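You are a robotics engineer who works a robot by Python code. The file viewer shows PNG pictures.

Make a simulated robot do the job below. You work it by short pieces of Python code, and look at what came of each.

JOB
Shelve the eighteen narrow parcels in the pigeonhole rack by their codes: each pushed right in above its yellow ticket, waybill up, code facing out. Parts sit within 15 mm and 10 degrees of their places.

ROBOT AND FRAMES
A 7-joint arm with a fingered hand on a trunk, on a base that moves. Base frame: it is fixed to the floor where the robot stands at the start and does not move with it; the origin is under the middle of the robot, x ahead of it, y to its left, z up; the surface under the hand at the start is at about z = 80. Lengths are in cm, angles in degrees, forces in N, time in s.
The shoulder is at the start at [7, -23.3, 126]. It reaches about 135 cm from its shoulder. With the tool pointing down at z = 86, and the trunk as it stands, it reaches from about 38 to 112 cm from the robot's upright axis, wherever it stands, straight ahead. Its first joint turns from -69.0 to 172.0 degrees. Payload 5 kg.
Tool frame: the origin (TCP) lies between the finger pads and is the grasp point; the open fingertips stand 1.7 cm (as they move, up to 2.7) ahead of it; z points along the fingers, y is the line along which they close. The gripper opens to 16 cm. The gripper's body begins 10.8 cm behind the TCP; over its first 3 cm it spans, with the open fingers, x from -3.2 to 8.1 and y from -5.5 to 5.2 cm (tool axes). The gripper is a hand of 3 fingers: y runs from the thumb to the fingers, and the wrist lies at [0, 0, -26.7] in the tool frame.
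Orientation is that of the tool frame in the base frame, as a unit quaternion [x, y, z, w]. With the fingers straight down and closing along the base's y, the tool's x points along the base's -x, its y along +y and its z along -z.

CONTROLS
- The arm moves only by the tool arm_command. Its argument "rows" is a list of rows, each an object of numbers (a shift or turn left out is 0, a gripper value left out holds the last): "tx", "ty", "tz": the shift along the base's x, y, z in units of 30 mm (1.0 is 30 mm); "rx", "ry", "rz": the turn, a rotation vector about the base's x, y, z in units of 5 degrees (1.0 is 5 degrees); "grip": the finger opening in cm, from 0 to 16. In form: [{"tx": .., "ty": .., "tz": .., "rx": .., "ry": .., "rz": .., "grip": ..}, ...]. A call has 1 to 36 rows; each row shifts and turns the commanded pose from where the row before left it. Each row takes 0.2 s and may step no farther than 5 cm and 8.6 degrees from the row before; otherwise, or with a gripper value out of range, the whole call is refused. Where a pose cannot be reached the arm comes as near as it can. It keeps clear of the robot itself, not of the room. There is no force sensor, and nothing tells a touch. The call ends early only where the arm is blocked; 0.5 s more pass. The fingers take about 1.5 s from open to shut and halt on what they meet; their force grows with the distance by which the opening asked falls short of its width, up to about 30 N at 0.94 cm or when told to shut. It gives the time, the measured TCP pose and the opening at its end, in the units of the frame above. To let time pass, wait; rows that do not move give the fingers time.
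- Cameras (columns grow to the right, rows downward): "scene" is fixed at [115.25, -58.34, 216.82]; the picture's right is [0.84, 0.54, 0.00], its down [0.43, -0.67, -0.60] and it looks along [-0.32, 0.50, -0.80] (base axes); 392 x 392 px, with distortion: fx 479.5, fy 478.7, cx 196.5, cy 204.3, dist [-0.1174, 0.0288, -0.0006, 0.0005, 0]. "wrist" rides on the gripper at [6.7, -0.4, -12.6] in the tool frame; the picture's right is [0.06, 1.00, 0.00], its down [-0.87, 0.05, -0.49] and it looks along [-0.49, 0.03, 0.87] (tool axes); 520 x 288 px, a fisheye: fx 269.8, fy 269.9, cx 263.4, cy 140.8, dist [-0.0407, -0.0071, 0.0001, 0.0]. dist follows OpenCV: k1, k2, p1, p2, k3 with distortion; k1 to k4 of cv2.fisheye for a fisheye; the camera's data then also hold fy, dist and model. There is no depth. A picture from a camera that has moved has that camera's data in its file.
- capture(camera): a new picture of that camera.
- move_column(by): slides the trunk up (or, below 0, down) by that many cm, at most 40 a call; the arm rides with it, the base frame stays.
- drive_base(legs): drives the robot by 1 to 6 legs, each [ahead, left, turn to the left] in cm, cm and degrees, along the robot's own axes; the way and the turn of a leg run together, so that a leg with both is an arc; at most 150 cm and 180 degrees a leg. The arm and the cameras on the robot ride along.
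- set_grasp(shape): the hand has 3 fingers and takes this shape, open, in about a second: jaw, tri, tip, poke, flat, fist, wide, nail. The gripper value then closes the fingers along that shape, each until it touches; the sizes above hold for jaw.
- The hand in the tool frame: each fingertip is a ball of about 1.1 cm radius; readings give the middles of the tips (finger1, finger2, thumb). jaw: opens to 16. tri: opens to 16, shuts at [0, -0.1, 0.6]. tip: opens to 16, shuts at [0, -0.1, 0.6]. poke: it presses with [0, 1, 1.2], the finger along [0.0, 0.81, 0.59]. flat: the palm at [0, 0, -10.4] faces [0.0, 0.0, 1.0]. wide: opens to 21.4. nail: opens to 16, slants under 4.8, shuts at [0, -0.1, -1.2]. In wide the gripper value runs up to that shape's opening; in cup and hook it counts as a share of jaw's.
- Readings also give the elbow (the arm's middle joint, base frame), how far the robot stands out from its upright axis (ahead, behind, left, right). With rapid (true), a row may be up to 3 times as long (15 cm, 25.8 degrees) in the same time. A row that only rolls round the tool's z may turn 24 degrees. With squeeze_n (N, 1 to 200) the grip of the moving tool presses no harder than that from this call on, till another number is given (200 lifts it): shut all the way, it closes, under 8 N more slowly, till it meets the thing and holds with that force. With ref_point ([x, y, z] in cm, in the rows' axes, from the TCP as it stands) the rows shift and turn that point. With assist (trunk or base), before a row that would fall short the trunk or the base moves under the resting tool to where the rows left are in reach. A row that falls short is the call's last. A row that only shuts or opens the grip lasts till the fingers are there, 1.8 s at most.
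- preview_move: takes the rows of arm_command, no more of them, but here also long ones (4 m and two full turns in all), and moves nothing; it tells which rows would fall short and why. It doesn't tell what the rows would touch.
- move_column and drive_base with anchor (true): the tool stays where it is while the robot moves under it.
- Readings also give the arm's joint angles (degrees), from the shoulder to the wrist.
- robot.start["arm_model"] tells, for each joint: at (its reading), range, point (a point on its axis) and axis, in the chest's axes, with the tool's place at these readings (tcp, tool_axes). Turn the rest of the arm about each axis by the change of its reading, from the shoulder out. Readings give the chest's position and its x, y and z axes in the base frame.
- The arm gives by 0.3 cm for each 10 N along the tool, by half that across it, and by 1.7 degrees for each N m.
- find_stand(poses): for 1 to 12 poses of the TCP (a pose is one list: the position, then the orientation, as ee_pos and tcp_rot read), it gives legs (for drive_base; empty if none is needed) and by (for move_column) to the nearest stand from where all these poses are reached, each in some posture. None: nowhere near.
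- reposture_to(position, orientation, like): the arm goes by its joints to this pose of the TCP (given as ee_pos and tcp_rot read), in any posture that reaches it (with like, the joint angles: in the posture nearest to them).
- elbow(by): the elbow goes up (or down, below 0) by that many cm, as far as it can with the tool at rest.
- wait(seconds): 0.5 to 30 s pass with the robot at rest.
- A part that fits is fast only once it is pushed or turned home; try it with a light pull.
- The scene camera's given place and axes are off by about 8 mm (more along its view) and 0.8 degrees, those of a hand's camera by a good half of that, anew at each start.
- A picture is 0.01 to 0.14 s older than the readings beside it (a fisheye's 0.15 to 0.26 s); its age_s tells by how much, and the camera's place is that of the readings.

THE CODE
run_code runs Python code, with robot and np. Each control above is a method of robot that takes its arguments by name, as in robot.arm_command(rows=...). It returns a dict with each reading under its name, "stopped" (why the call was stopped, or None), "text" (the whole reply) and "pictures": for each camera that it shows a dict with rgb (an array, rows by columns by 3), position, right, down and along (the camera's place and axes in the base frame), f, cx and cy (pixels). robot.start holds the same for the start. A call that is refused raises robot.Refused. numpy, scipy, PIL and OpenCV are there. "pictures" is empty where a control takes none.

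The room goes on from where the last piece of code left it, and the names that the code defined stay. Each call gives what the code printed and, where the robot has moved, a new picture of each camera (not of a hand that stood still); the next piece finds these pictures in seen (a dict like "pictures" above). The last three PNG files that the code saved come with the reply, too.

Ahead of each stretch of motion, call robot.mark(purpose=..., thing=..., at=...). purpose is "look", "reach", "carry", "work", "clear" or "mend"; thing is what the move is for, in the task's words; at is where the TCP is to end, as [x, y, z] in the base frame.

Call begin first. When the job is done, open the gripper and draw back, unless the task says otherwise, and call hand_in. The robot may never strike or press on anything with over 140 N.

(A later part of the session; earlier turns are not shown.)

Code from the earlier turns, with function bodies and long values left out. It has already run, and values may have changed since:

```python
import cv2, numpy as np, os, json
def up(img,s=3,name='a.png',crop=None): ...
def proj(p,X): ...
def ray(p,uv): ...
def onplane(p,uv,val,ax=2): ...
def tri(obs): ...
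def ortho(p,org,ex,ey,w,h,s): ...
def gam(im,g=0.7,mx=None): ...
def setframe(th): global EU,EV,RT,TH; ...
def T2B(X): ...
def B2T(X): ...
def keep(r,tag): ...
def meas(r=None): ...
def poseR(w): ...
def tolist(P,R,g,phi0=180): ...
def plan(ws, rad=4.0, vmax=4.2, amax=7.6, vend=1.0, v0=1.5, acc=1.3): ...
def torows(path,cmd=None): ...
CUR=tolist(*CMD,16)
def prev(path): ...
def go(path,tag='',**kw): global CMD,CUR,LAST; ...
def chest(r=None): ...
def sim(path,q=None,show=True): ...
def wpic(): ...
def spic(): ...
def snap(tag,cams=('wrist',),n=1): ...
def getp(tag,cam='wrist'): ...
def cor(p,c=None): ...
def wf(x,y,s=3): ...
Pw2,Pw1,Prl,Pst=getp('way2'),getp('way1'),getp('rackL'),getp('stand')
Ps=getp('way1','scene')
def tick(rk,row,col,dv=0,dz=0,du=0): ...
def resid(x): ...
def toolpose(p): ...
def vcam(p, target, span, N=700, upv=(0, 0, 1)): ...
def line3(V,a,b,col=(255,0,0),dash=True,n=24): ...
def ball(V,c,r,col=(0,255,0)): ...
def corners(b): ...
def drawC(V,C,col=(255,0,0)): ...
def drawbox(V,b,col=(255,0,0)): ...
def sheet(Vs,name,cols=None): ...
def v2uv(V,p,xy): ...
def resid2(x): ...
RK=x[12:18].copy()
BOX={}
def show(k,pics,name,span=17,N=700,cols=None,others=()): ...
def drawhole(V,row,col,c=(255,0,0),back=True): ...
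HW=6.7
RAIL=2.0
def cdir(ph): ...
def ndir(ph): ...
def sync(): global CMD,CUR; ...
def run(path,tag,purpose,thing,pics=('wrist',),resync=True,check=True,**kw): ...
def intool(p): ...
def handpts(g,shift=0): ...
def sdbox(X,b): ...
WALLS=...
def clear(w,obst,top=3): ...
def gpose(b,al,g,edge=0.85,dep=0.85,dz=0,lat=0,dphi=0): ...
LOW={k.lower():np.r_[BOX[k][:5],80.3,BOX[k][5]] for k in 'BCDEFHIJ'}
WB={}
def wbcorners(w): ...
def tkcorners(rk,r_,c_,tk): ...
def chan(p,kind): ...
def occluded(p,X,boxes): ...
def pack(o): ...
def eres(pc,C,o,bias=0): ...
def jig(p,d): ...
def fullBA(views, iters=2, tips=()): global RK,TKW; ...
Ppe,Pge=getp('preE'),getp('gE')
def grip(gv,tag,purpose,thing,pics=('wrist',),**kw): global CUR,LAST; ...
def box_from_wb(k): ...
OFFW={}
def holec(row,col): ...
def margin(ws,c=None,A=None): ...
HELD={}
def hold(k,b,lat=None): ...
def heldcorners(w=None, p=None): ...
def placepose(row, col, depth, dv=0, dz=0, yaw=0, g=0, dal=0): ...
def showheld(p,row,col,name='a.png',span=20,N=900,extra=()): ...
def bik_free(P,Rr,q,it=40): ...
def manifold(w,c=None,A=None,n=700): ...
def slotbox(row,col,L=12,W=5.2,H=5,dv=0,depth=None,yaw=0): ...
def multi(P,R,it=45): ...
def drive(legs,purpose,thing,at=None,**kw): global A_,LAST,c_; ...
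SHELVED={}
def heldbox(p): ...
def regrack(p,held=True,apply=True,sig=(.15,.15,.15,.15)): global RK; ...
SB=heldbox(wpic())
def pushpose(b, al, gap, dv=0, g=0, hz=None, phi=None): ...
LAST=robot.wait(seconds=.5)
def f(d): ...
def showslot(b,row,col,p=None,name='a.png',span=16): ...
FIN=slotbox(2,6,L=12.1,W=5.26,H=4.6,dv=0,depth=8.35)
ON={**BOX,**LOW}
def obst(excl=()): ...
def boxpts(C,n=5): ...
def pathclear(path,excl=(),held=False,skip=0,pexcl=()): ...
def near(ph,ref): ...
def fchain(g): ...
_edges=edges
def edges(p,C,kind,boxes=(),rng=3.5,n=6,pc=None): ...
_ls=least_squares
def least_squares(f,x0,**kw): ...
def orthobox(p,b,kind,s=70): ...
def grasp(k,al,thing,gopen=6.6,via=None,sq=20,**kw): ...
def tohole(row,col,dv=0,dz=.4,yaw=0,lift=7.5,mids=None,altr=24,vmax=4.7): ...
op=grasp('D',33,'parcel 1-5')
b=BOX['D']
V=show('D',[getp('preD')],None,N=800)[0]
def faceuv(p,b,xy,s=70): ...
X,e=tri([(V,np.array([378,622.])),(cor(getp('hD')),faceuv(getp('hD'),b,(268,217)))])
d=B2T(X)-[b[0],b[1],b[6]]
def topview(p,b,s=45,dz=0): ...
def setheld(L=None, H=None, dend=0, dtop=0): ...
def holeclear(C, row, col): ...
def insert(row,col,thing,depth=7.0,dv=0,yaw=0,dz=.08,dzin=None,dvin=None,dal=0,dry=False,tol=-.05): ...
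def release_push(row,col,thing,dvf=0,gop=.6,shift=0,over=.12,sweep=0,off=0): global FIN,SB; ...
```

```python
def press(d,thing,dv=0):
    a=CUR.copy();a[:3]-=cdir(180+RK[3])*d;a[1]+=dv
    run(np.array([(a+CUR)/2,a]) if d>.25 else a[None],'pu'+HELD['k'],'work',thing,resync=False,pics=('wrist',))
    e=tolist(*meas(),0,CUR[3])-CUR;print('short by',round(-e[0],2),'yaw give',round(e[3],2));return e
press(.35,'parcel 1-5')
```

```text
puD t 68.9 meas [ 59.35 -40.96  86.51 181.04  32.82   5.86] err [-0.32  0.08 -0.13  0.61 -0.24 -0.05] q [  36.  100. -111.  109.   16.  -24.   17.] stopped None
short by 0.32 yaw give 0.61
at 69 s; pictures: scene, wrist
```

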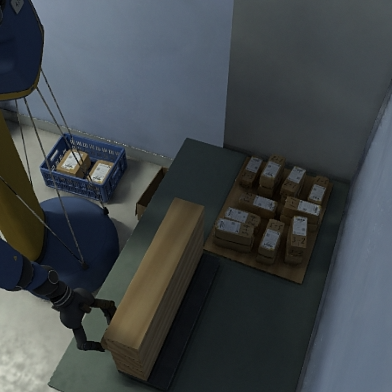

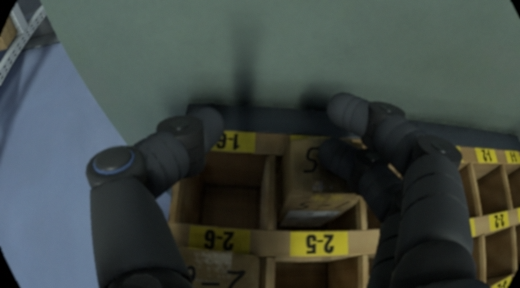

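```python
DEP=8.4;SHELVED['1-5']=slotbox(1,5,11.9,5.3,4.05,0)
def resize(k,nose,code):
    b=ON[k];b[:2]+=cdir(b[2])[:2]*(code-nose)/2;b[3]+=nose+code;OFFW[k]=OFFW.get(k,2.1)+(code-nose)/2
resize('A',.3,.35);resize('B',-.25,-.35);resize('C',-.15,-.05);resize('F',-.15,0);resize('G',-.25,-.1)
for k in 'ABCFGHIJ': ON[k][4]=5.25
ON['A'][5]=ON['G'][5]=80.7
print('table z',B2T(tri([(cor(Pw1),wf(1031,660)),(cor(Prl),wf(489,667))])[0]),B2T(tri([(cor(Pw1),wf(1031,660)),(cor(Prl),wf(489,667)),(cor(Pw1),wf(1031,660))])[0]))
print(B2T(onplane(cor(Prl),[wf(800,692),wf(1000,695),wf(1200,682)],0,0)) if False else '')
pc=cor(Prl);r_=B2T(ray(pc,[wf(600,677),wf(800,691),wf(1000,694),wf(1200,681)]));o=B2T(pc['position']);print(o+r_*((65.45-o[0])/r_[:,0])[:,None])
def leave(to,mids,rad=None,g=None):
    a=CUR.copy();a[0]-=3;a[2]+=.3
    ws=[CUR,a]+mids+[to]
    return plan(ws,rad=rad or [1.5]+[9]*(len(mids)-1)+[4],vmax=4.7,amax=8.2)
b=ON['B'];b[2]=near(b[2],90);pg=gpose(b,6,6.6,edge=4.2,dep=1.6,dz=5);print(pg,clear(gpose(b,6,6.6,edge=4.2,dep=1.6),obst(('B',))),margin([pg])[1])
path=leave(pg,[[53.5,-20,92,180,25,6.6],[54,8,95,172,16,6.6],[pg[0]-4,pg[1]-3,98,pg[3]+8,6,6.6]]);print(len(path));pathclear(path[2:]);prev(path);
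```

```text
table z [65.29 -3.87 80.4 ] [65.31 -3.87 80.42]

[[ 65.45  -8.75  80.32]
 [ 65.45 -16.99  80.36]
 [ 65.45 -25.32  80.37]
 [ 65.45 -34.95  80.65]]
[86.32 33.39 95.19 84.79  6.    6.6 ] [(0.51, 'C', 'rear'), (0.68, 'C', 'front'), (2.5, 'shelf', 'cam')] [[  83.52   26.62 -109.89   62.23  -72.99    3.05  161.29]]
25
clearance [('1-5', (1.52, 'front')), ('B', (2.48, 'rear')), ('shelf', (2.5, 'cam')), ('table', (6.06, 'rear')), ('rack', (7.53, 'front'))]
25 rows: every row is in reach
fingertips at the last pose, as now bent (base frame): [[81.5, 52.2, 94.5], [81.8, 49.3, 94.8], [73.7, 49.9, 94.7]]
at 69 s; pictures: scene, wrist
```

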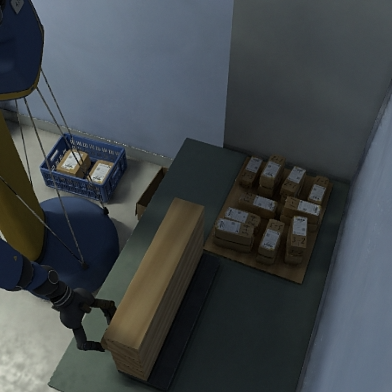

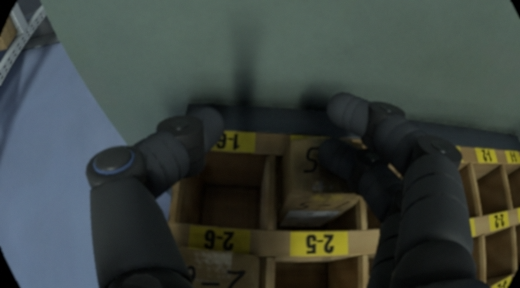

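```python
WALLS['table'][6]=80.35;WALLS['board'][6]=80.9
pg=gpose(b,3,6.6,edge=4.2,dep=1.6,dz=5)
path=leave(pg,[[53.5,-20,92,180,25,6.6],[54,8,95,172,16,6.6],[pg[0]-4,pg[1]-3,98,pg[3]+8,3,6.6]]);pathclear(path[2:])
run(path,'preB','reach','parcel 1-2',pics=('scene','wrist'))
def fitwb(k,pics,box=None,fixz=False,sig=(.4,.4,.15,2.),others=None):
    # refit the pose of waybill k in the given pictures (size kept)
    w0=WB[k].copy();w=w0.copy()
    for it in range(3):
        O=[]
        for p in pics:
            o=_edges(p,wbcorners(w),'wb',[bb for kk,bb in (others or ON).items() if kk!=k],rng=7 if it==0 else 3,n=8)
            if len(o)>=5:O.append((cor(p),pack(o)))
        if not O: print('no edges');return
        f=lambda d: np.concatenate([eres(pc,wbcorners(np.r_[w0[:4]+d,w0[4:]]),o,.35)/.6 for pc,o in O]+[d/sig])
        s=_ls(f,w[:4]-w0[:4],loss='soft_l1');w=np.r_[w0[:4]+s.x,w0[4:]]
    sd=np.sqrt(np.diag(np.linalg.inv(s.jac.T@s.jac)))
    print('waybill',k,'shift',s.x,'sd',sd,'n',len(s.fun),'med',np.median(np.abs(s.fun)).round(2));WB[k]=w
    b=ON[k];ph=b[2];b[:2]=w[:2]+OFFW.get(k,2.1)*cdir(w[3])[:2];b[2]=near(w[3],ph);b[6]=w[2]
def look(k,name='a.png',p=None):
    p=p or wpic();b=ON[k];V=vcam(p,T2B([b[0],b[1],b[6]-1.5]),17,720,upv=-RT@cdir(b[2])+[0,0,.3]);drawbox(V,b)
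    f=orthobox(p,b,'face',90);sheet([V['rgb'],topview(p,b),f],name)
fitwb('B',[wpic()]);look('B');up(gam(wpic()['rgb'][::-1,::-1]),3,'w.png')
```

```text
clearance [('1-5', (1.52, 'front')), ('B', (2.61, 'rear')), ('shelf', (4.95, 'cam')), ('table', (5.52, 'rear')), ('rack', (7.83, 'front'))]
preB t 74.3 meas [86.3  33.41 95.29 84.51  3.13  6.57] err [-0.02  0.06  0.02 -0.29  0.13 -0.03] q [  83.   30. -106.   66.  -72.    2.  161.] stopped None
waybill B shift [ 0.1   0.19 -0.55 -0.09] sd [0.01 0.03 0.08 0.39] n 35 med 0.42
at 74 s; pictures: scene, wrist, a.png, w.png
```

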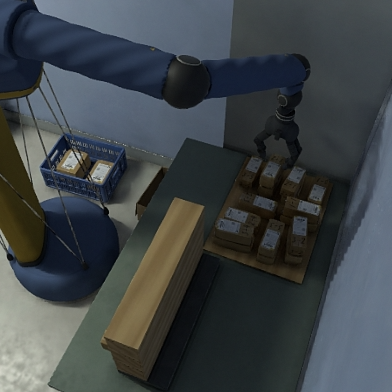

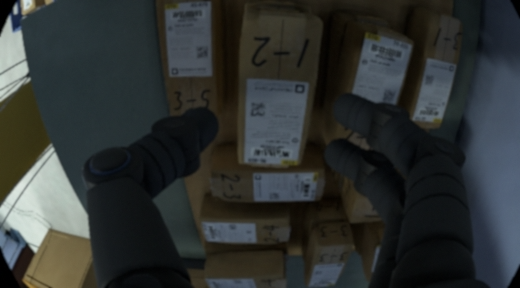

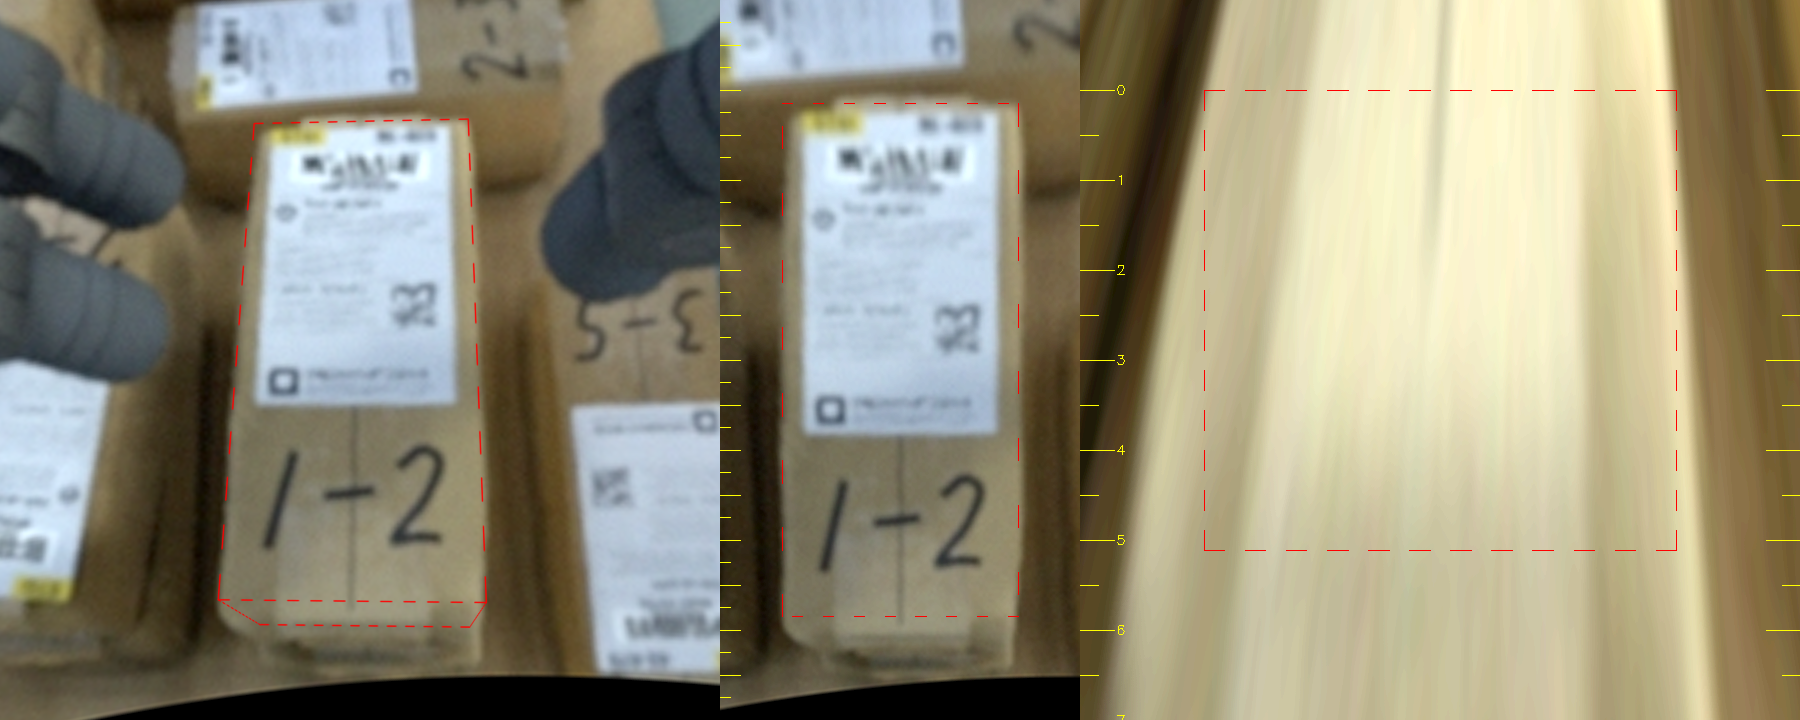

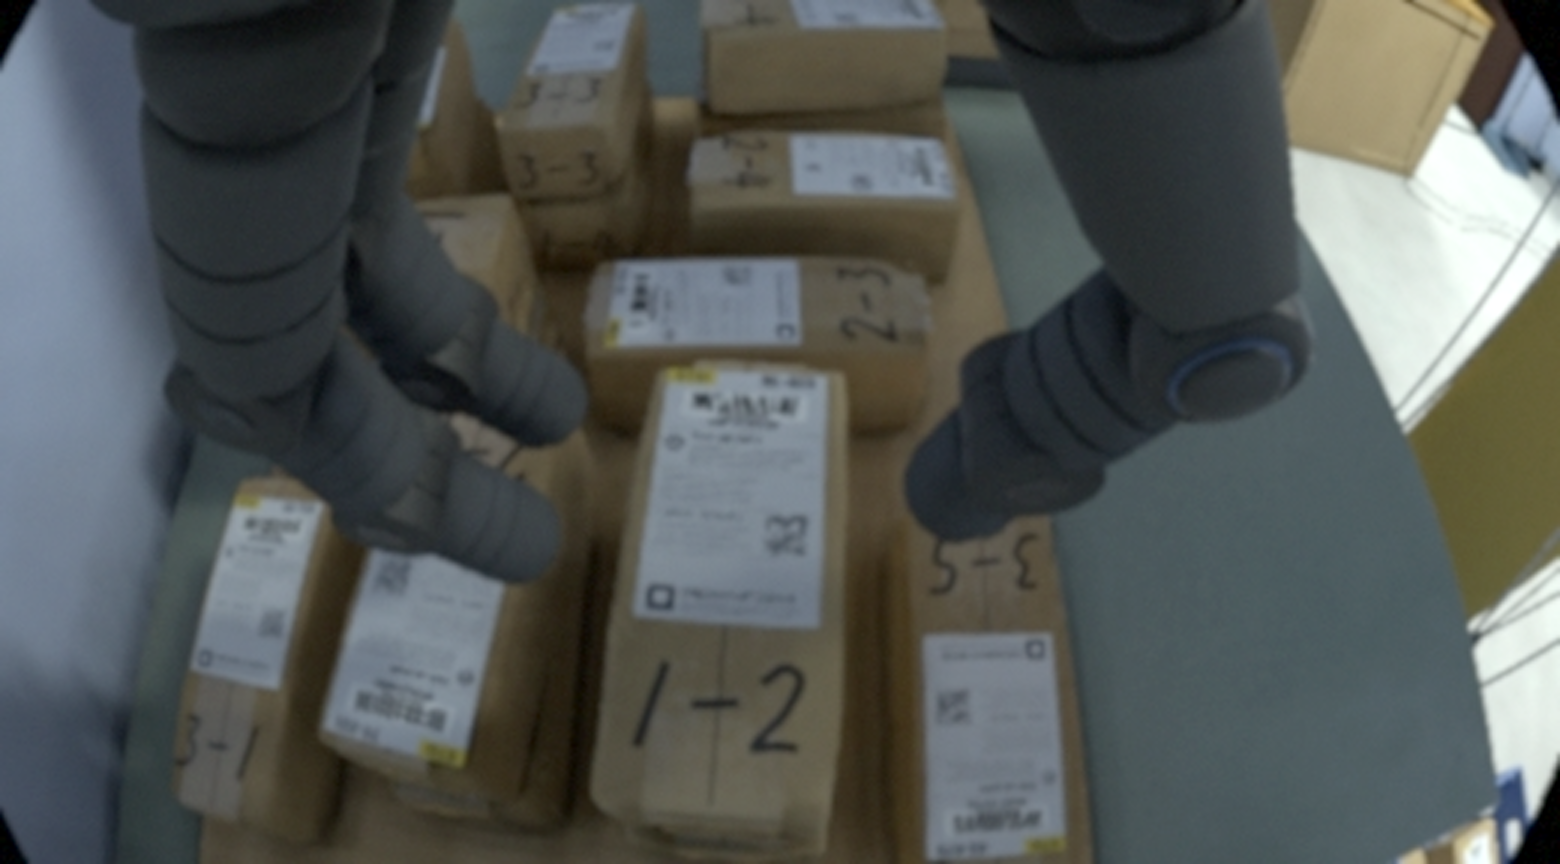

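```python
for k in WB: WB[k][4:]=[7.05,4.25]
OFFW['B']=2.2
for k in 'BAG': fitwb(k,[wpic(),Pw2],sig=(.4,.4,.5,2))
fitwb('C',[wpic()],sig=(.4,.4,.1,2))
print(ON['B'],ON['C'])
sheet([topview(wpic(),ON[k]) for k in 'BAC']+[topview(Pw2,ON['B'])],'a.png')
p=wpic();sheet([vcam(p,T2B([94,13,83]),9,500),vcam(p,T2B([86,39.5,84]),9,500,upv=-EV),vcam(p,T2B([95,39.5,84]),9,500,upv=-EV)],'b.png')
```

```text
waybill B shift [0.04 0.23 0.32 0.34] sd [0.01 0.02 0.04 0.44] n 65 med 1.25
waybill A shift [ 0.08  0.23 -0.3  -0.25] sd [0.02 0.02 0.04 0.56] n 60 med 0.89
waybill G shift [ 0.05  0.04 -0.15  0.06] sd [0.03 0.03 0.04 0.6 ] n 68 med 0.86
waybill C shift [-0.35  0.13 -0.08 -3.38] sd [0.05 0.03 0.1  0.7 ] n 22 med 0.3
[86.45 33.9  85.04 11.4   5.25 85.68 91.12] [ 94.49  32.54 -97.88  11.8    5.25  84.63  89.15]
at 74 s; pictures: a.png, b.png
```

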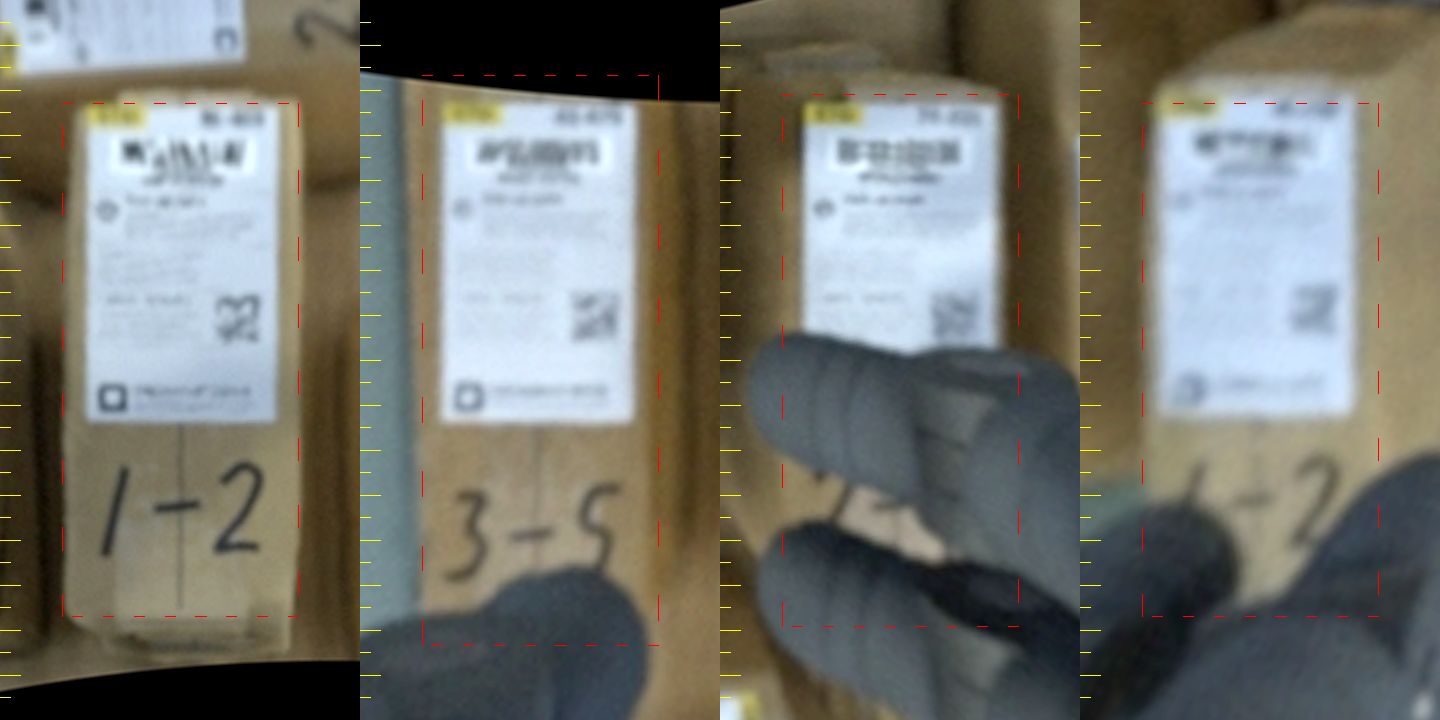

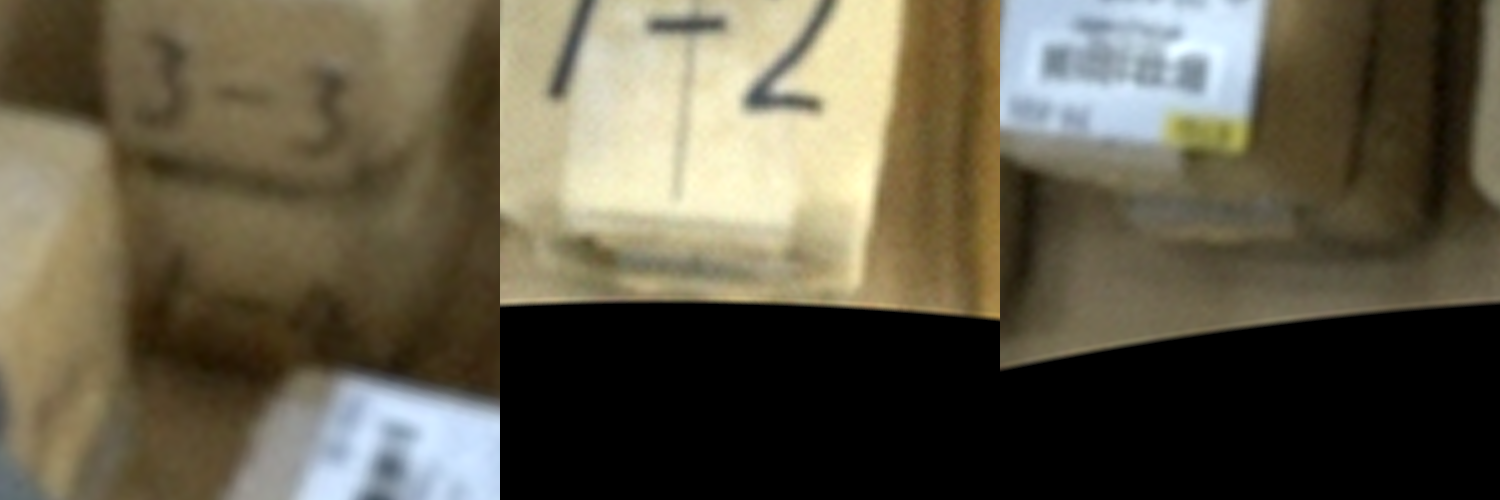

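```python
def sideview(p,b,sgn,s=50):
    pc=cor(p);c=RT@cdir(b[2]);n=RT@ndir(b[2])*sgn;Z=np.array([0,0,1.]);e=T2B([b[0],b[1],92])+n*(b[4]/2-.1)
    im=gam(ortho(pc,e-c*7.5,c,-Z,15,13,s),.7)
    for i in range(0,26):
        y=int(i*.5*s);cv2.line(im,(0,y),(14 if i%2 else 28,y),(255,255,0),1)
        for xx in (5,10): cv2.line(im,(xx*s-4,y),(xx*s+4,y),(255,0,0),1)
        if i%2==0: cv2.putText(im,str(92-i//2),(30,y+4),0,.45,(255,255,0),1)
    return im
b=ON['B'];sheet([sideview(Ppe,b,1,40),sideview(getp('liftE'),b,1,40),sideview(Pw2,b,1,40),sideview(getp('preB'),ON['H'],1,40),sideview(Ppe,ON['I'],1,40),sideview(Pge,ON['J'],-1,40)],'a.png',3)
```

```text
at 74 s; pictures: a.png
```

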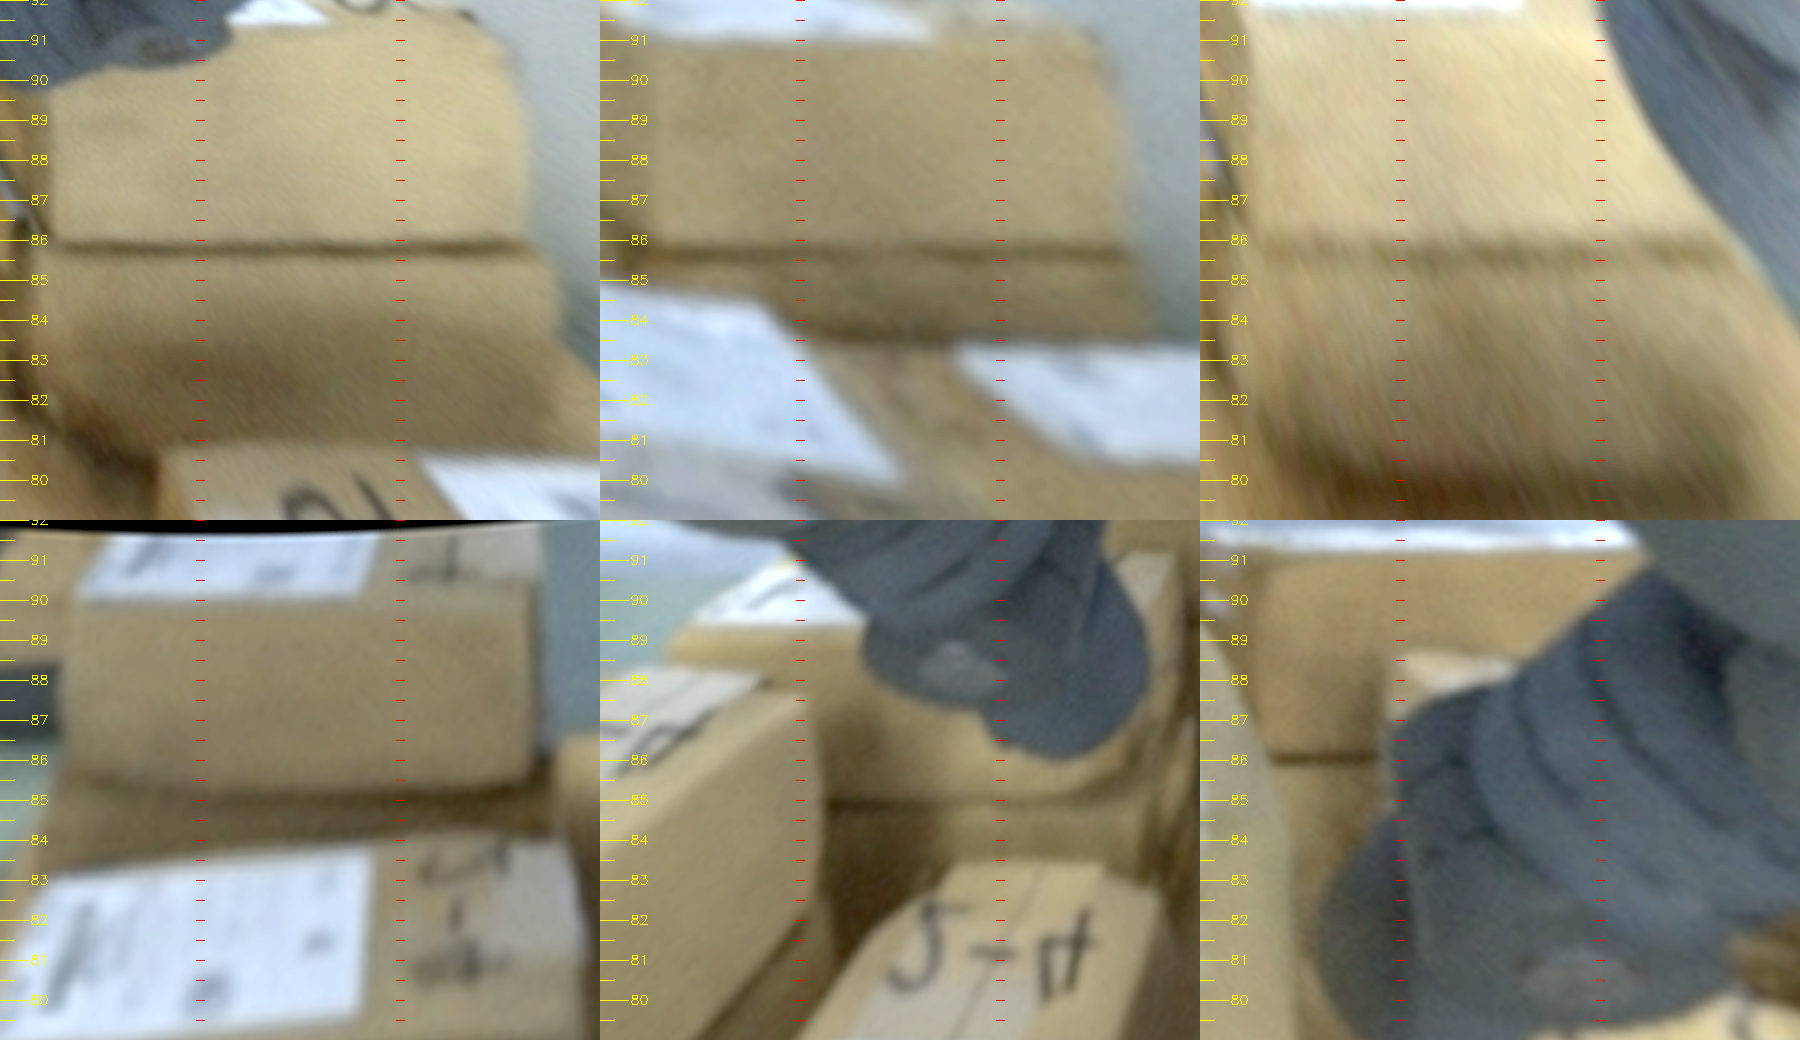

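```python
def grasp(k,al,thing,gopen=6.6,via=None,sq=20,tol=0.0,dry=False,**kw):
    b=ON[k];b[2]=near(b[2],CUR[3]);g=gpose(b,al,gopen,**kw);mid=g.copy();mid[2]+=2.8
    path=plan([CUR]+(via or [mid])+[g],rad=1.5,vmax=2,vend=.45,v0=1,acc=.6)
    if via is None: path[:,5]=gopen
    cl=pathclear(path,pexcl=(k,))
    if dry: return path
    if cl<tol: raise RuntimeError('grip too tight')
    sh=g.copy();sh[5]=0;path=np.vstack([path,g,sh])
    r=run(path,'h'+k,'reach',thing,squeeze_n=sq);print(r['fingertips'])
    hold(k,b);ON.pop(k);CUR[5]=0
    if not 4.6<r['opening']<5.8: raise RuntimeError('odd opening')
for k,z in (('B',85.8),('H',85.25),('I',85.0),('J',86.05)): ON[k][5]=z;ON[k.lower()][6]=z
ON['B'][3]=11.6;ON['B'][:2]+=cdir(ON['B'][2])[:2]*.05
for k in LOW: LOW[k][5]=80.9
def tablepose(u_,v_,ph=180,dz=0):
    w=np.array([0,0,0,ph,HELD['al'],0],float);C=B2T(heldcorners(w));w[:2]=[u_,v_]-C.mean(0)[:2];w[2]=WALLS['table'][6]+dz-C[:,2].min();return w
grasp('B',3,'parcel 1-2',gopen=6.3,edge=4.2,dep=1.3)
dn=tablepose(62,24);a=CUR.copy();a[2]+=4.5;up_=dn.copy();up_[2]+=4
path=plan([CUR,a,[74,28,95.5,130,3,0],[dn[0]+1,dn[1],93,180,3,0],up_,dn],rad=[2.5,6,4,1],vmax=4.2,amax=8.2,vend=.35,acc=.9);path[:,5]=0
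print(len(path),margin([dn,gpose(np.array([62,24,180,11.6,5.2,80.35,85.65]),37,6)])[0])
if pathclear(path[1:-1],held=True,pexcl=('b','table'))>.3:
    run(path,'dnB','carry','parcel 1-2',resync=False)
```

```text
clearance [('C', (0.29, 'front')), ('B', (0.52, 'rear'))]
hB t 76.7 meas [86.58 34.14 90.39 85.1   2.93  4.98] err [ 0.11  0.06  0.05  0.06 -0.07  4.98] q [  80.   28. -106.   62.  -69.    0.  159.] stopped None
[[1.55, 3.65, 0.65], [-1.53, 3.48, 0.6], [-0.03, -3.66, 0.39]]
{'k': 'B', 'al': np.float64(2.931970202232355), 'ax': np.float64(0.19884062357393978), 'lat': 0.0, 'dz': np.float64(-4.590000000000003), 'L': np.float64(11.6), 'W': 5.03, 'H': np.float64(5.315682408805088), 'pitch': 0.0, 'dphi': 0.0} lat before 0.10737740635011472
18 [18.84 28.79]
clearance [('C', (2.1, 'rear')), ('shelf', (2.49, 'cam')), ('table', (3.18, 'rear')), ('A', (3.89, 'parcel')), ('c', (4.86, 'parcel'))]
dnB t 80.7 meas [ 61.83  23.97  84.91 179.91   2.79   4.98] err [ 0.03 -0.03 -0.03 -0.09 -0.14  4.98] q [  81.   42. -122.  105.  -55.  -18.   89.] stopped None
at 81 s; pictures: scene, wrist
```

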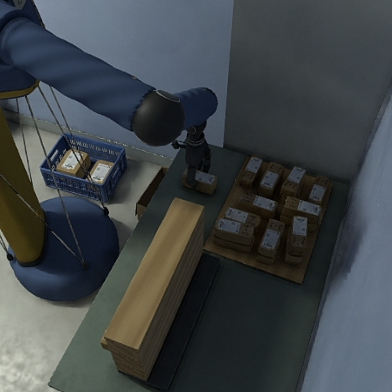

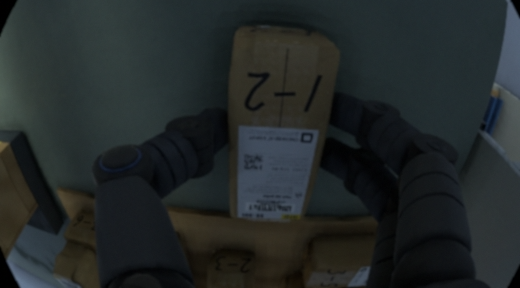

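```python
def putdown(k,thing,g=6.5):
    hb=heldbox(wpic());hb[3:5]-=.4;hb[2]=near(hb[2],180);hb[5]=WALLS['table'][6];hb[6]=hb[5]+HELD['H'];ON[k]=hb;BOX[k]=hb
    WB[k]=np.array([*(hb[:2]-OFFW.get(k,2.1)*cdir(hb[2])[:2]),hb[6],hb[2],7.05,4.25]);print(hb)
    grip(g,'rel'+k,'clear',thing)
putdown('B','parcel 1-2');fitwb('B',[wpic()],sig=(.3,.3,.3,2))
b=ON['C'];b[2]=near(b[2],270);pg=gpose(b,33,6.5,dz=5.5);a=CUR.copy();a[2]+=7
path=plan([CUR,a,[pg[0]-6,pg[1]-2,97.5,pg[3]-10,28,6.5],pg],rad=[4,4],vmax=4.6,amax=8.2)
if pathclear(path)>.3:
    run(path,'preC','reach','parcel 2-1',pics=('scene','wrist'));fitwb('C',[wpic()],sig=(.4,.4,.1,2));look('C');up(gam(wpic()['rgb'][::-1,::-1]),3,'w.png')
```

```text
[ 62.02  23.98 179.91  11.6    5.03  80.35  85.67]
relB t 81.9 open 6.4 tips [[1.54, 4.2, 0.66], [-1.45, 4.19, 0.61], [-0.01, -4.36, 0.46]] pose [ 61.82  23.97  84.95 179.91   2.79   6.4 ] None
waybill B shift [-0.02 -0.   -0.4  -0.93] sd [0.04 0.02 0.07 0.5 ] n 35 med 1.04
clearance [('B', (0.69, 'rear')), ('C', (2.39, 'rear')), ('F', (4.21, 'thumb')), ('e', (7.59, 'thumb')), ('A', (8.71, 'rear'))]
preC t 85.3 meas [ 93.85  28.45  93.59 262.53  32.9    6.44] err [-0.08 -0.01  0.1   0.42 -0.1  -0.06] q [  85.   46. -123.   73.  -23.   19.  -17.] stopped None
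waybill C shift [ 0.31  0.3  -0.11 -0.59] sd [0.02 0.09 0.06 0.44] n 36 med 0.22
at 85 s; pictures: scene, wrist, a.png, w.png
```

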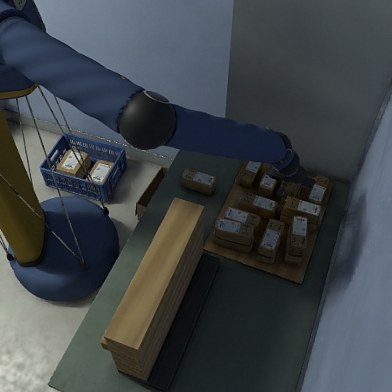

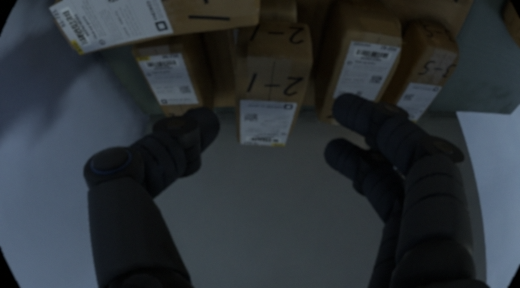

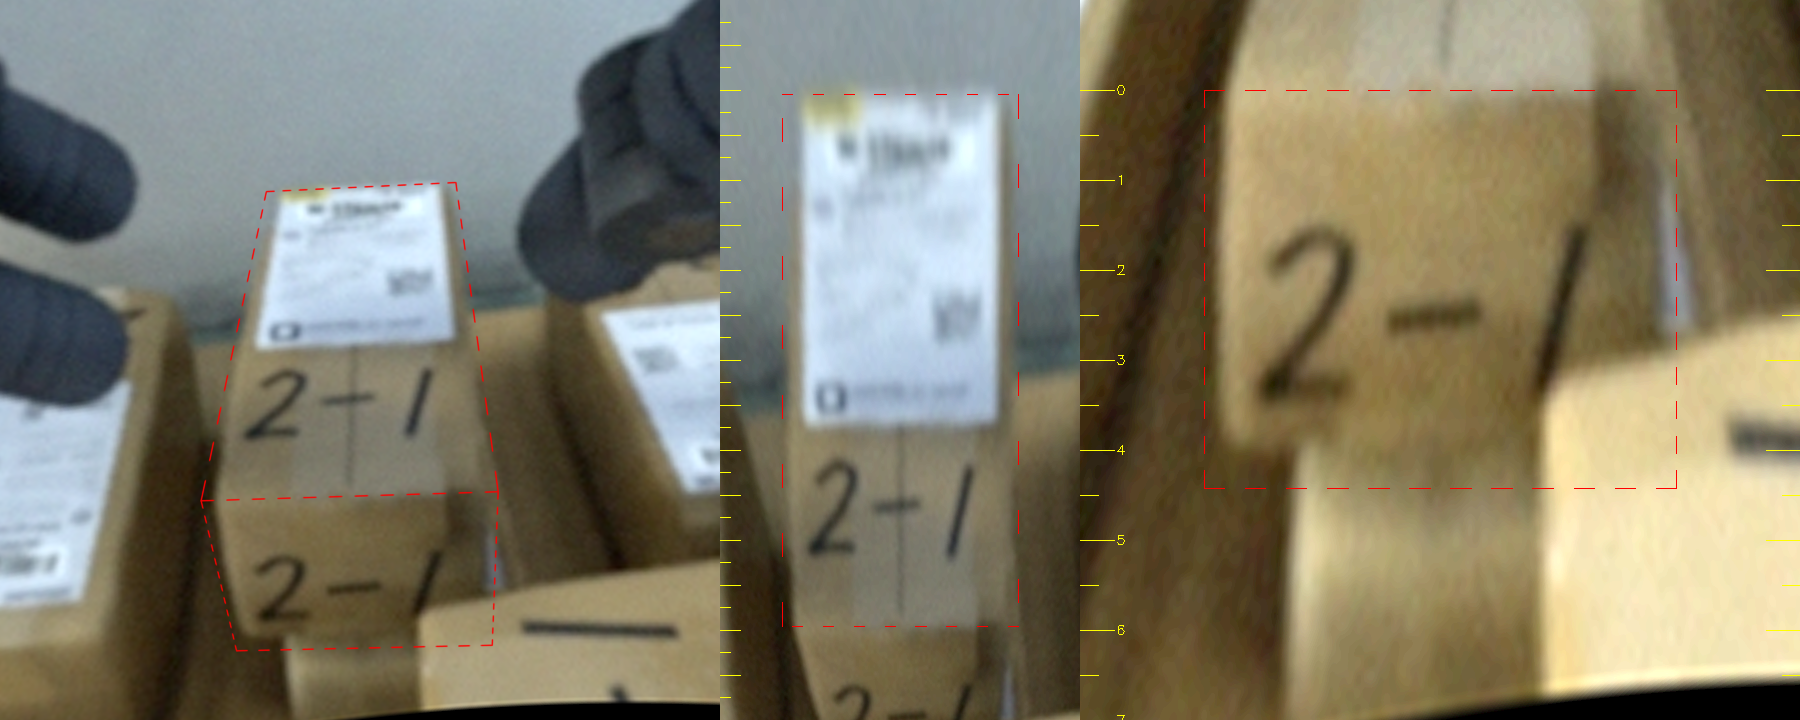

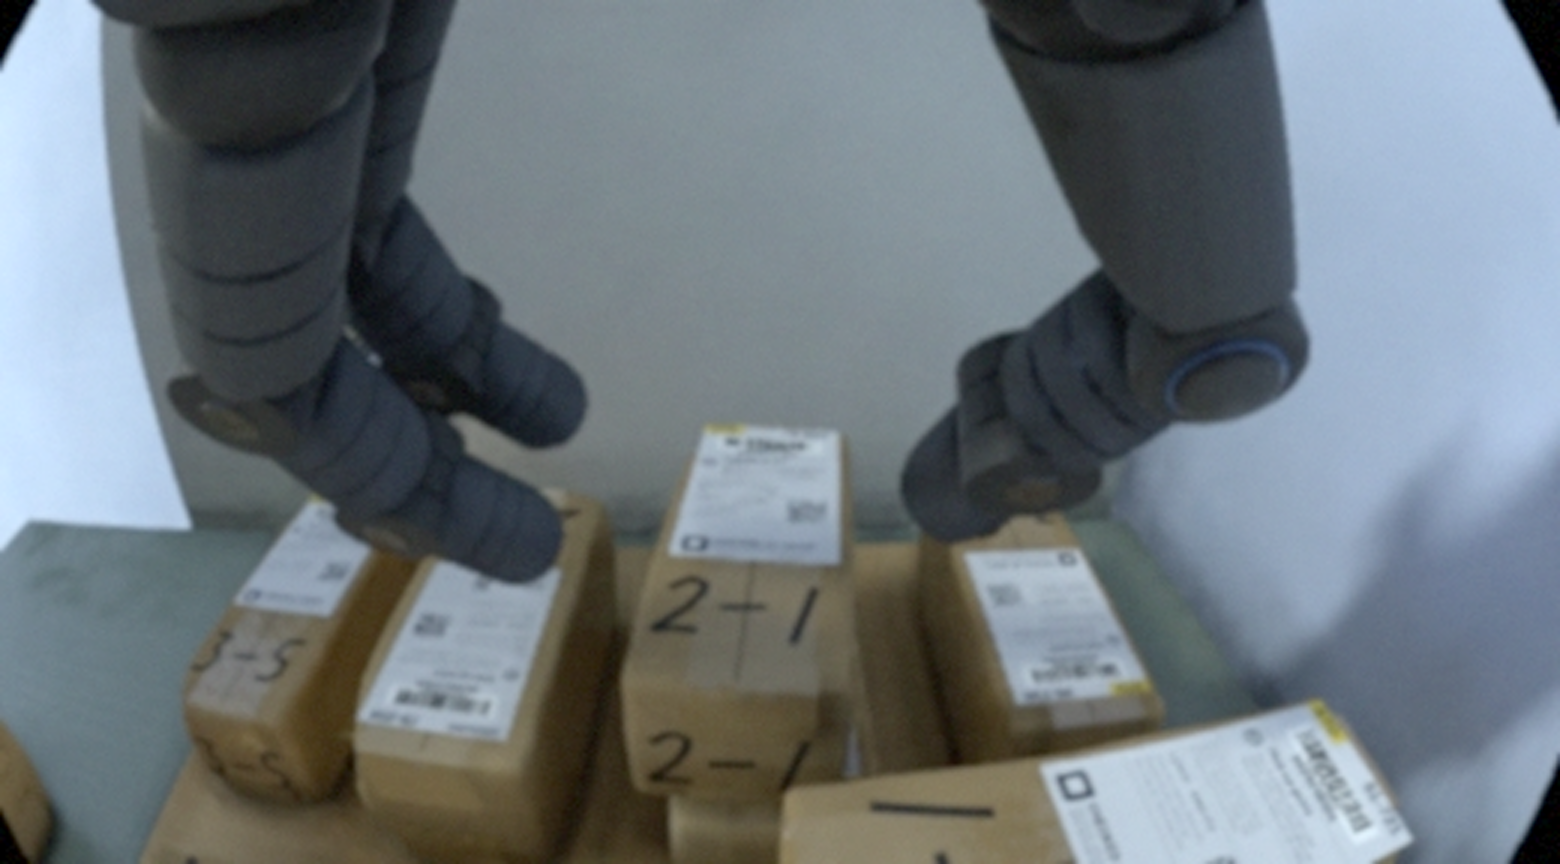

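```python
sv=(WB['B'].copy(),ON['B'].copy());fitwb('B',[getp('dnB')],sig=(.3,.3,.3,2));WB['B']=sv[0];ON['B'][:]=sv[1]
ON['C'][5]=85.0;ON['c'][6]=85.0;ON['C'][4]=5.05
grasp('C',29,'parcel 2-1',gopen=6.4)
def carry(row,col,thing,path,pexcl=(),mn=.4):
    print(len(path),'rows')
    if pathclear(path[2:],held=True,pexcl=pexcl)<mn: raise RuntimeError('carry too tight')
    run(path,'pi'+HELD['k'],'carry',thing,pics=('scene','wrist'));print(LAST['fingertips'])
    p=wpic();regrack(p);hb=heldbox(p);hb[3:5]-=.4
    V=showheld(p,row,col,None,span=22,N=720);sheet([V['rgb'],orthobox(p,hb,'face',90)],'a.png')
carry(2,1,'parcel 2-1',tohole(2,1,.25,.55,lift=7,mids=[[70,20,96,205,24,0]],altr=22),pexcl=('c',))
```

```text
waybill B shift [-0.1   0.05  0.28  0.49] sd [0.07 0.01 0.05 0.32] n 24 med 0.16
clearance [('b', (0.37, 'rear')), ('C', (0.67, 'thumb'))]
hC t 88.3 meas [ 94.27  28.8   87.84 261.41  29.09   4.74] err [ 0.08 -0.06 -0.15 -0.12  0.09  4.74] q [  81.   42. -123.   67.  -24.   18.  -16.] stopped None
[[1.5, 3.33, 0.62], [-1.58, 3.38, 0.55], [0.05, -3.38, 0.47]]
{'k': 'C', 'al': np.float64(29.08724088726043), 'ax': np.float64(4.072125512717483), 'lat': 0.0, 'dz': np.float64(-2.8400000000000034), 'L': np.float64(11.8), 'W': 4.79, 'H': np.float64(4.0453305859232245), 'pitch': 0.0, 'dphi': 0.0} lat before -0.09705215827689678
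19 rows
clearance [('rack', (1.36, 'parcel')), ('F', (2.61, 'parcel')), ('b', (3.34, 'rear')), ('f', (4.18, 'parcel')), ('c', (4.63, 'rear'))]
piC t 93.3 meas [ 53.96  -7.53  96.33 180.51  29.12   4.73] err [-0.    0.01 -0.    0.09  0.04  4.73] q [  74.   87. -122.  138.  -32.  -60.   51.] stopped None
[[1.5, 3.33, 0.62], [-1.58, 3.38, 0.55], [0.05, -3.38, 0.47]]
rack shift [ 0.28  0.05 -0.08  0.06  0.4 ] sd [0.03 0.02 0.02 0.1 ] n 8 med 0.2 -> [ 65.65 -25.93  83.85   0.49]
at 93 s; pictures: scene, wrist, a.png
```

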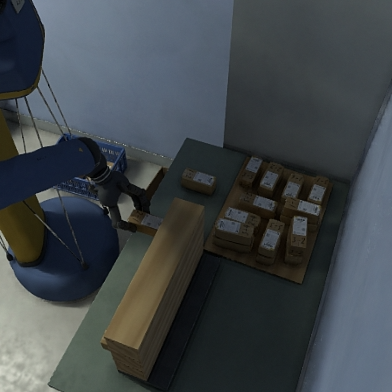

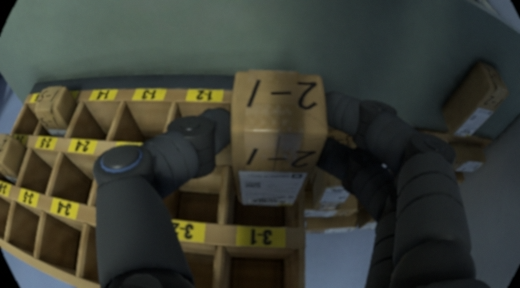

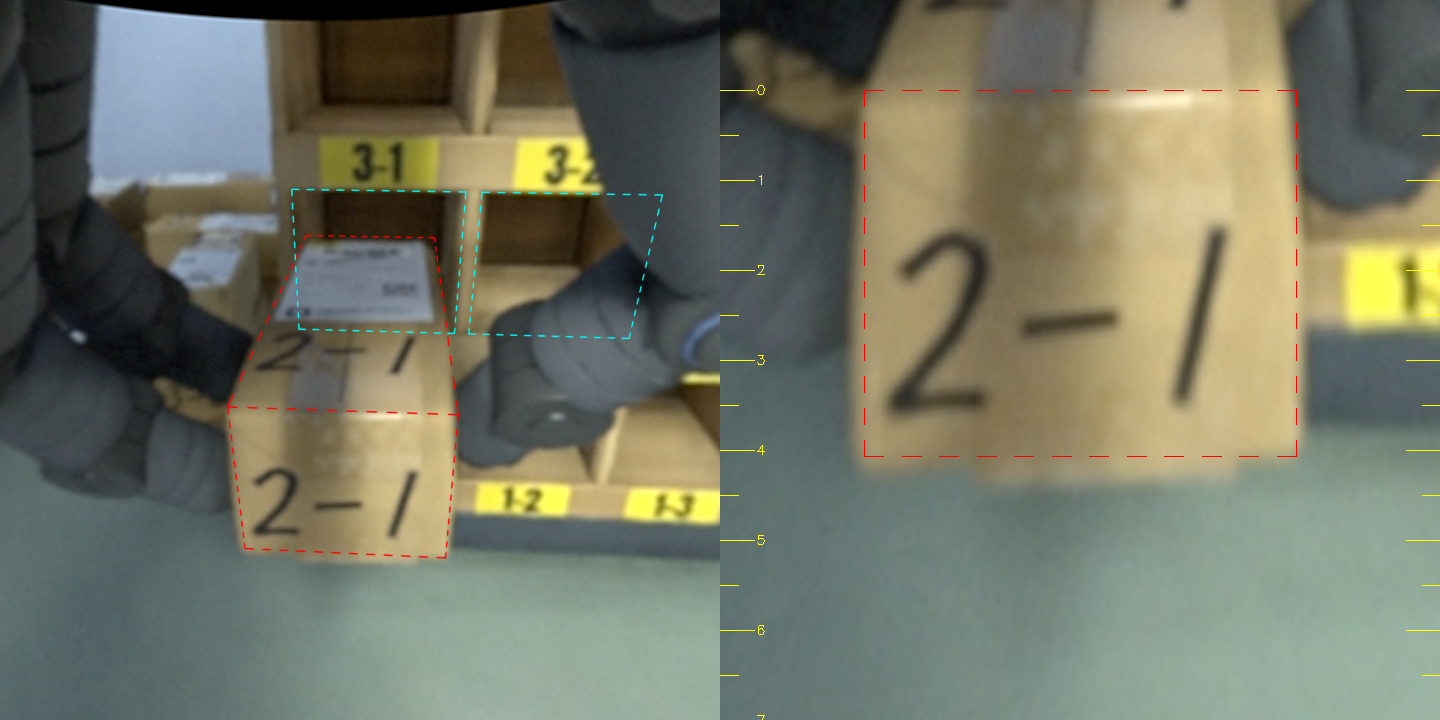

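```python
WALLS['table'][6]=80.1;ON['B'][5]=80.1;ON['B'][6]=85.4;WB['B'][2]=85.4
def rackbox(): WALLS['rack'][:3]=[RK[0]+4.55,RK[1],RK[3]]
rackbox();setheld(L=11.9,H=4.15,dend=.1)
insert(2,1,'parcel 2-1',dv=.6)
release_push(2,1,'parcel 2-1',dvf=.6,over=.3)
```

```text
hole gaps L,R,floor,ceil [0.35 1.28 0.08 1.31]
clearance [('rack', (0.28, 'front')), ('H', (7.67, 'parcel'))]
open [(0.32, 'rack', 'front'), (1.59, 'rack', 'thumb'), (2.91, 'rack', 'rear'), (6.03, 'rack', 'palm')]
inC t 95.2 meas [ 62.4   -7.15  95.91 180.14  29.09   4.73] err [-0.12 -0.07  0.02 -0.35  0.    4.73] q [  76.   85. -117.  130.  -39.  -52.   54.] stopped None
back (0.23, 'own', 'thumb') push (3.21, 'rack', 'front')
relC t 98.6 meas [ 57.06 -11.09  94.65 180.37  29.11   5.37] err [ 0.01 -0.11 -0.09 -0.11  0.03 -0.02] q [  70.   91. -119.  133.  -24.  -54.   41.] stopped None
puC t 100.1 meas [ 59.06 -11.05  94.76 181.06  28.75   5.35] err [-0.56 -0.15  0.02  0.57 -0.34 -0.04] q [  71.   90. -117.  131.  -28.  -52.   43.] stopped None
short by 0.56
at 100 s; pictures: scene, wrist, a.png
```

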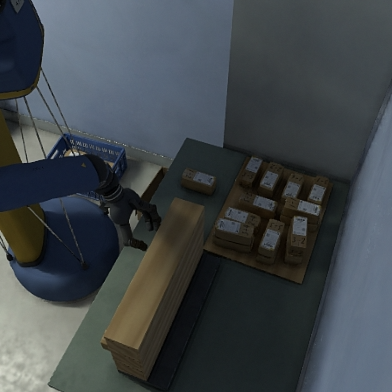

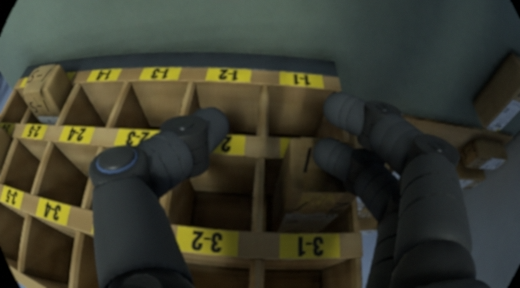

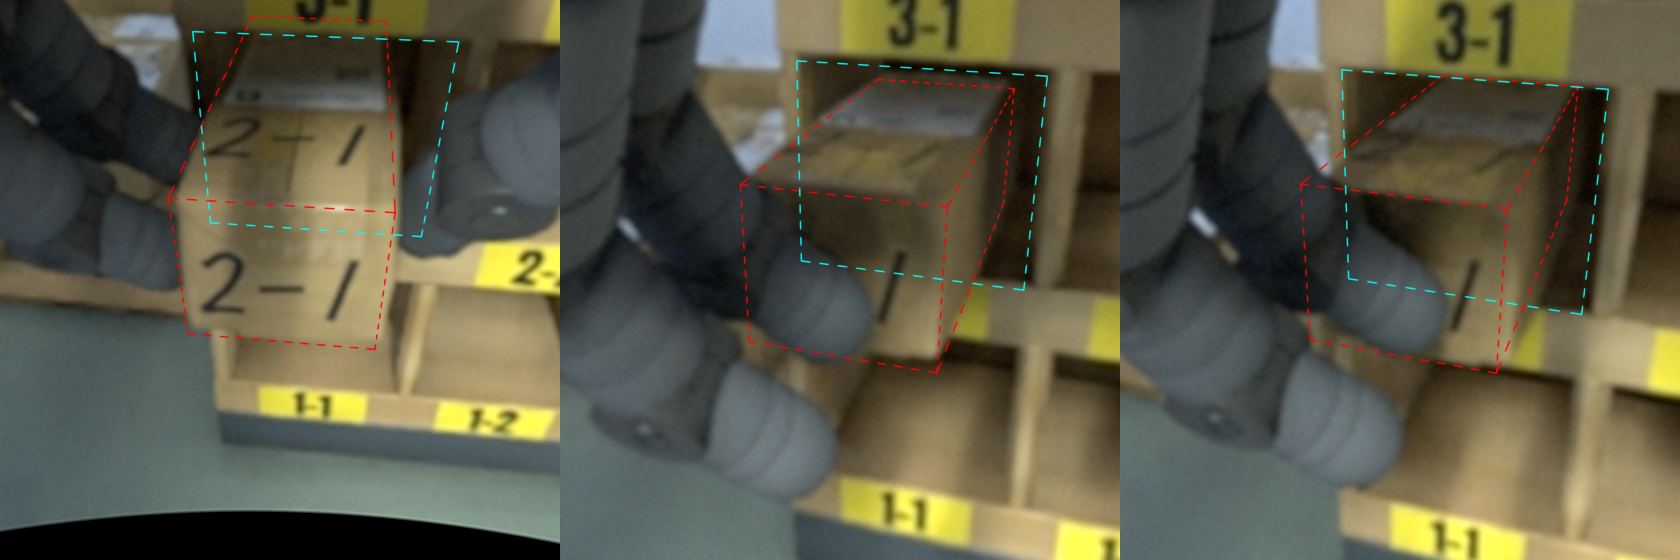

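```python
RK0=np.array([65.45,-26.0,83.88,.42]);RK[:4]=RK0;rackbox()
SHELVED['2-1']=slotbox(2,1,12.05,4.85,4.15,.35)
b=ON['F'];b[2]=near(b[2],180);pg=gpose(b,30,6.5,dz=5.5)
mid=[84,22,99,180,6,6.5]
p1=leave(mid,[[56,8,97,180,18,6.2],[68,18,99,180,10,6.5]],rad=[1.5,8,6]);p1=p1
if pathclear(p1[1:])>.3:
    run(p1,'wayF','reach','parcel 1-1',pics=('wrist',));up(gam(wpic()['rgb'][::-1,::-1]),3,'w.png')
    p2=plan([CUR,pg],vmax=4)
    if pathclear(p2)>.3:
        run(p2,'preF','reach','parcel 1-1',pics=('scene','wrist'));fitwb('F',[wpic(),getp('wayF')],sig=(.4,.4,.3,2));look('F');up(gam(wpic()['rgb'][::-1,::-1]),3,'w2.png')
```

```text
clearance [('2-1', (0.9, 'front')), ('rack', (7.6, 'thumb'))]
wayF t 103.4 meas [ 84.04  21.87  98.91 179.8    5.97   6.49] err [ 0.04 -0.13 -0.09 -0.2  -0.03 -0.01] q [  84.   47. -102.   88.  -71.  -10.   70.] stopped None
clearance [('J', (2.41, 'thumb')), ('F', (2.51, 'rear')), ('I', (7.5, 'thumb'))]
preF t 105.0 meas [ 96.01  21.13  94.77 180.73  29.95   6.49] err [ 0.04  0.15  0.13 -0.06 -0.05 -0.01] q [  80.   46. -107.   84.  -51.  -32.   61.] stopped None
waybill F shift [ 0.44 -0.04 -0.18 -0.03] sd [0.1  0.01 0.07 0.43] n 58 med 0.71
at 105 s; pictures: scene, wrist, w.png, a.png, w2.png
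```

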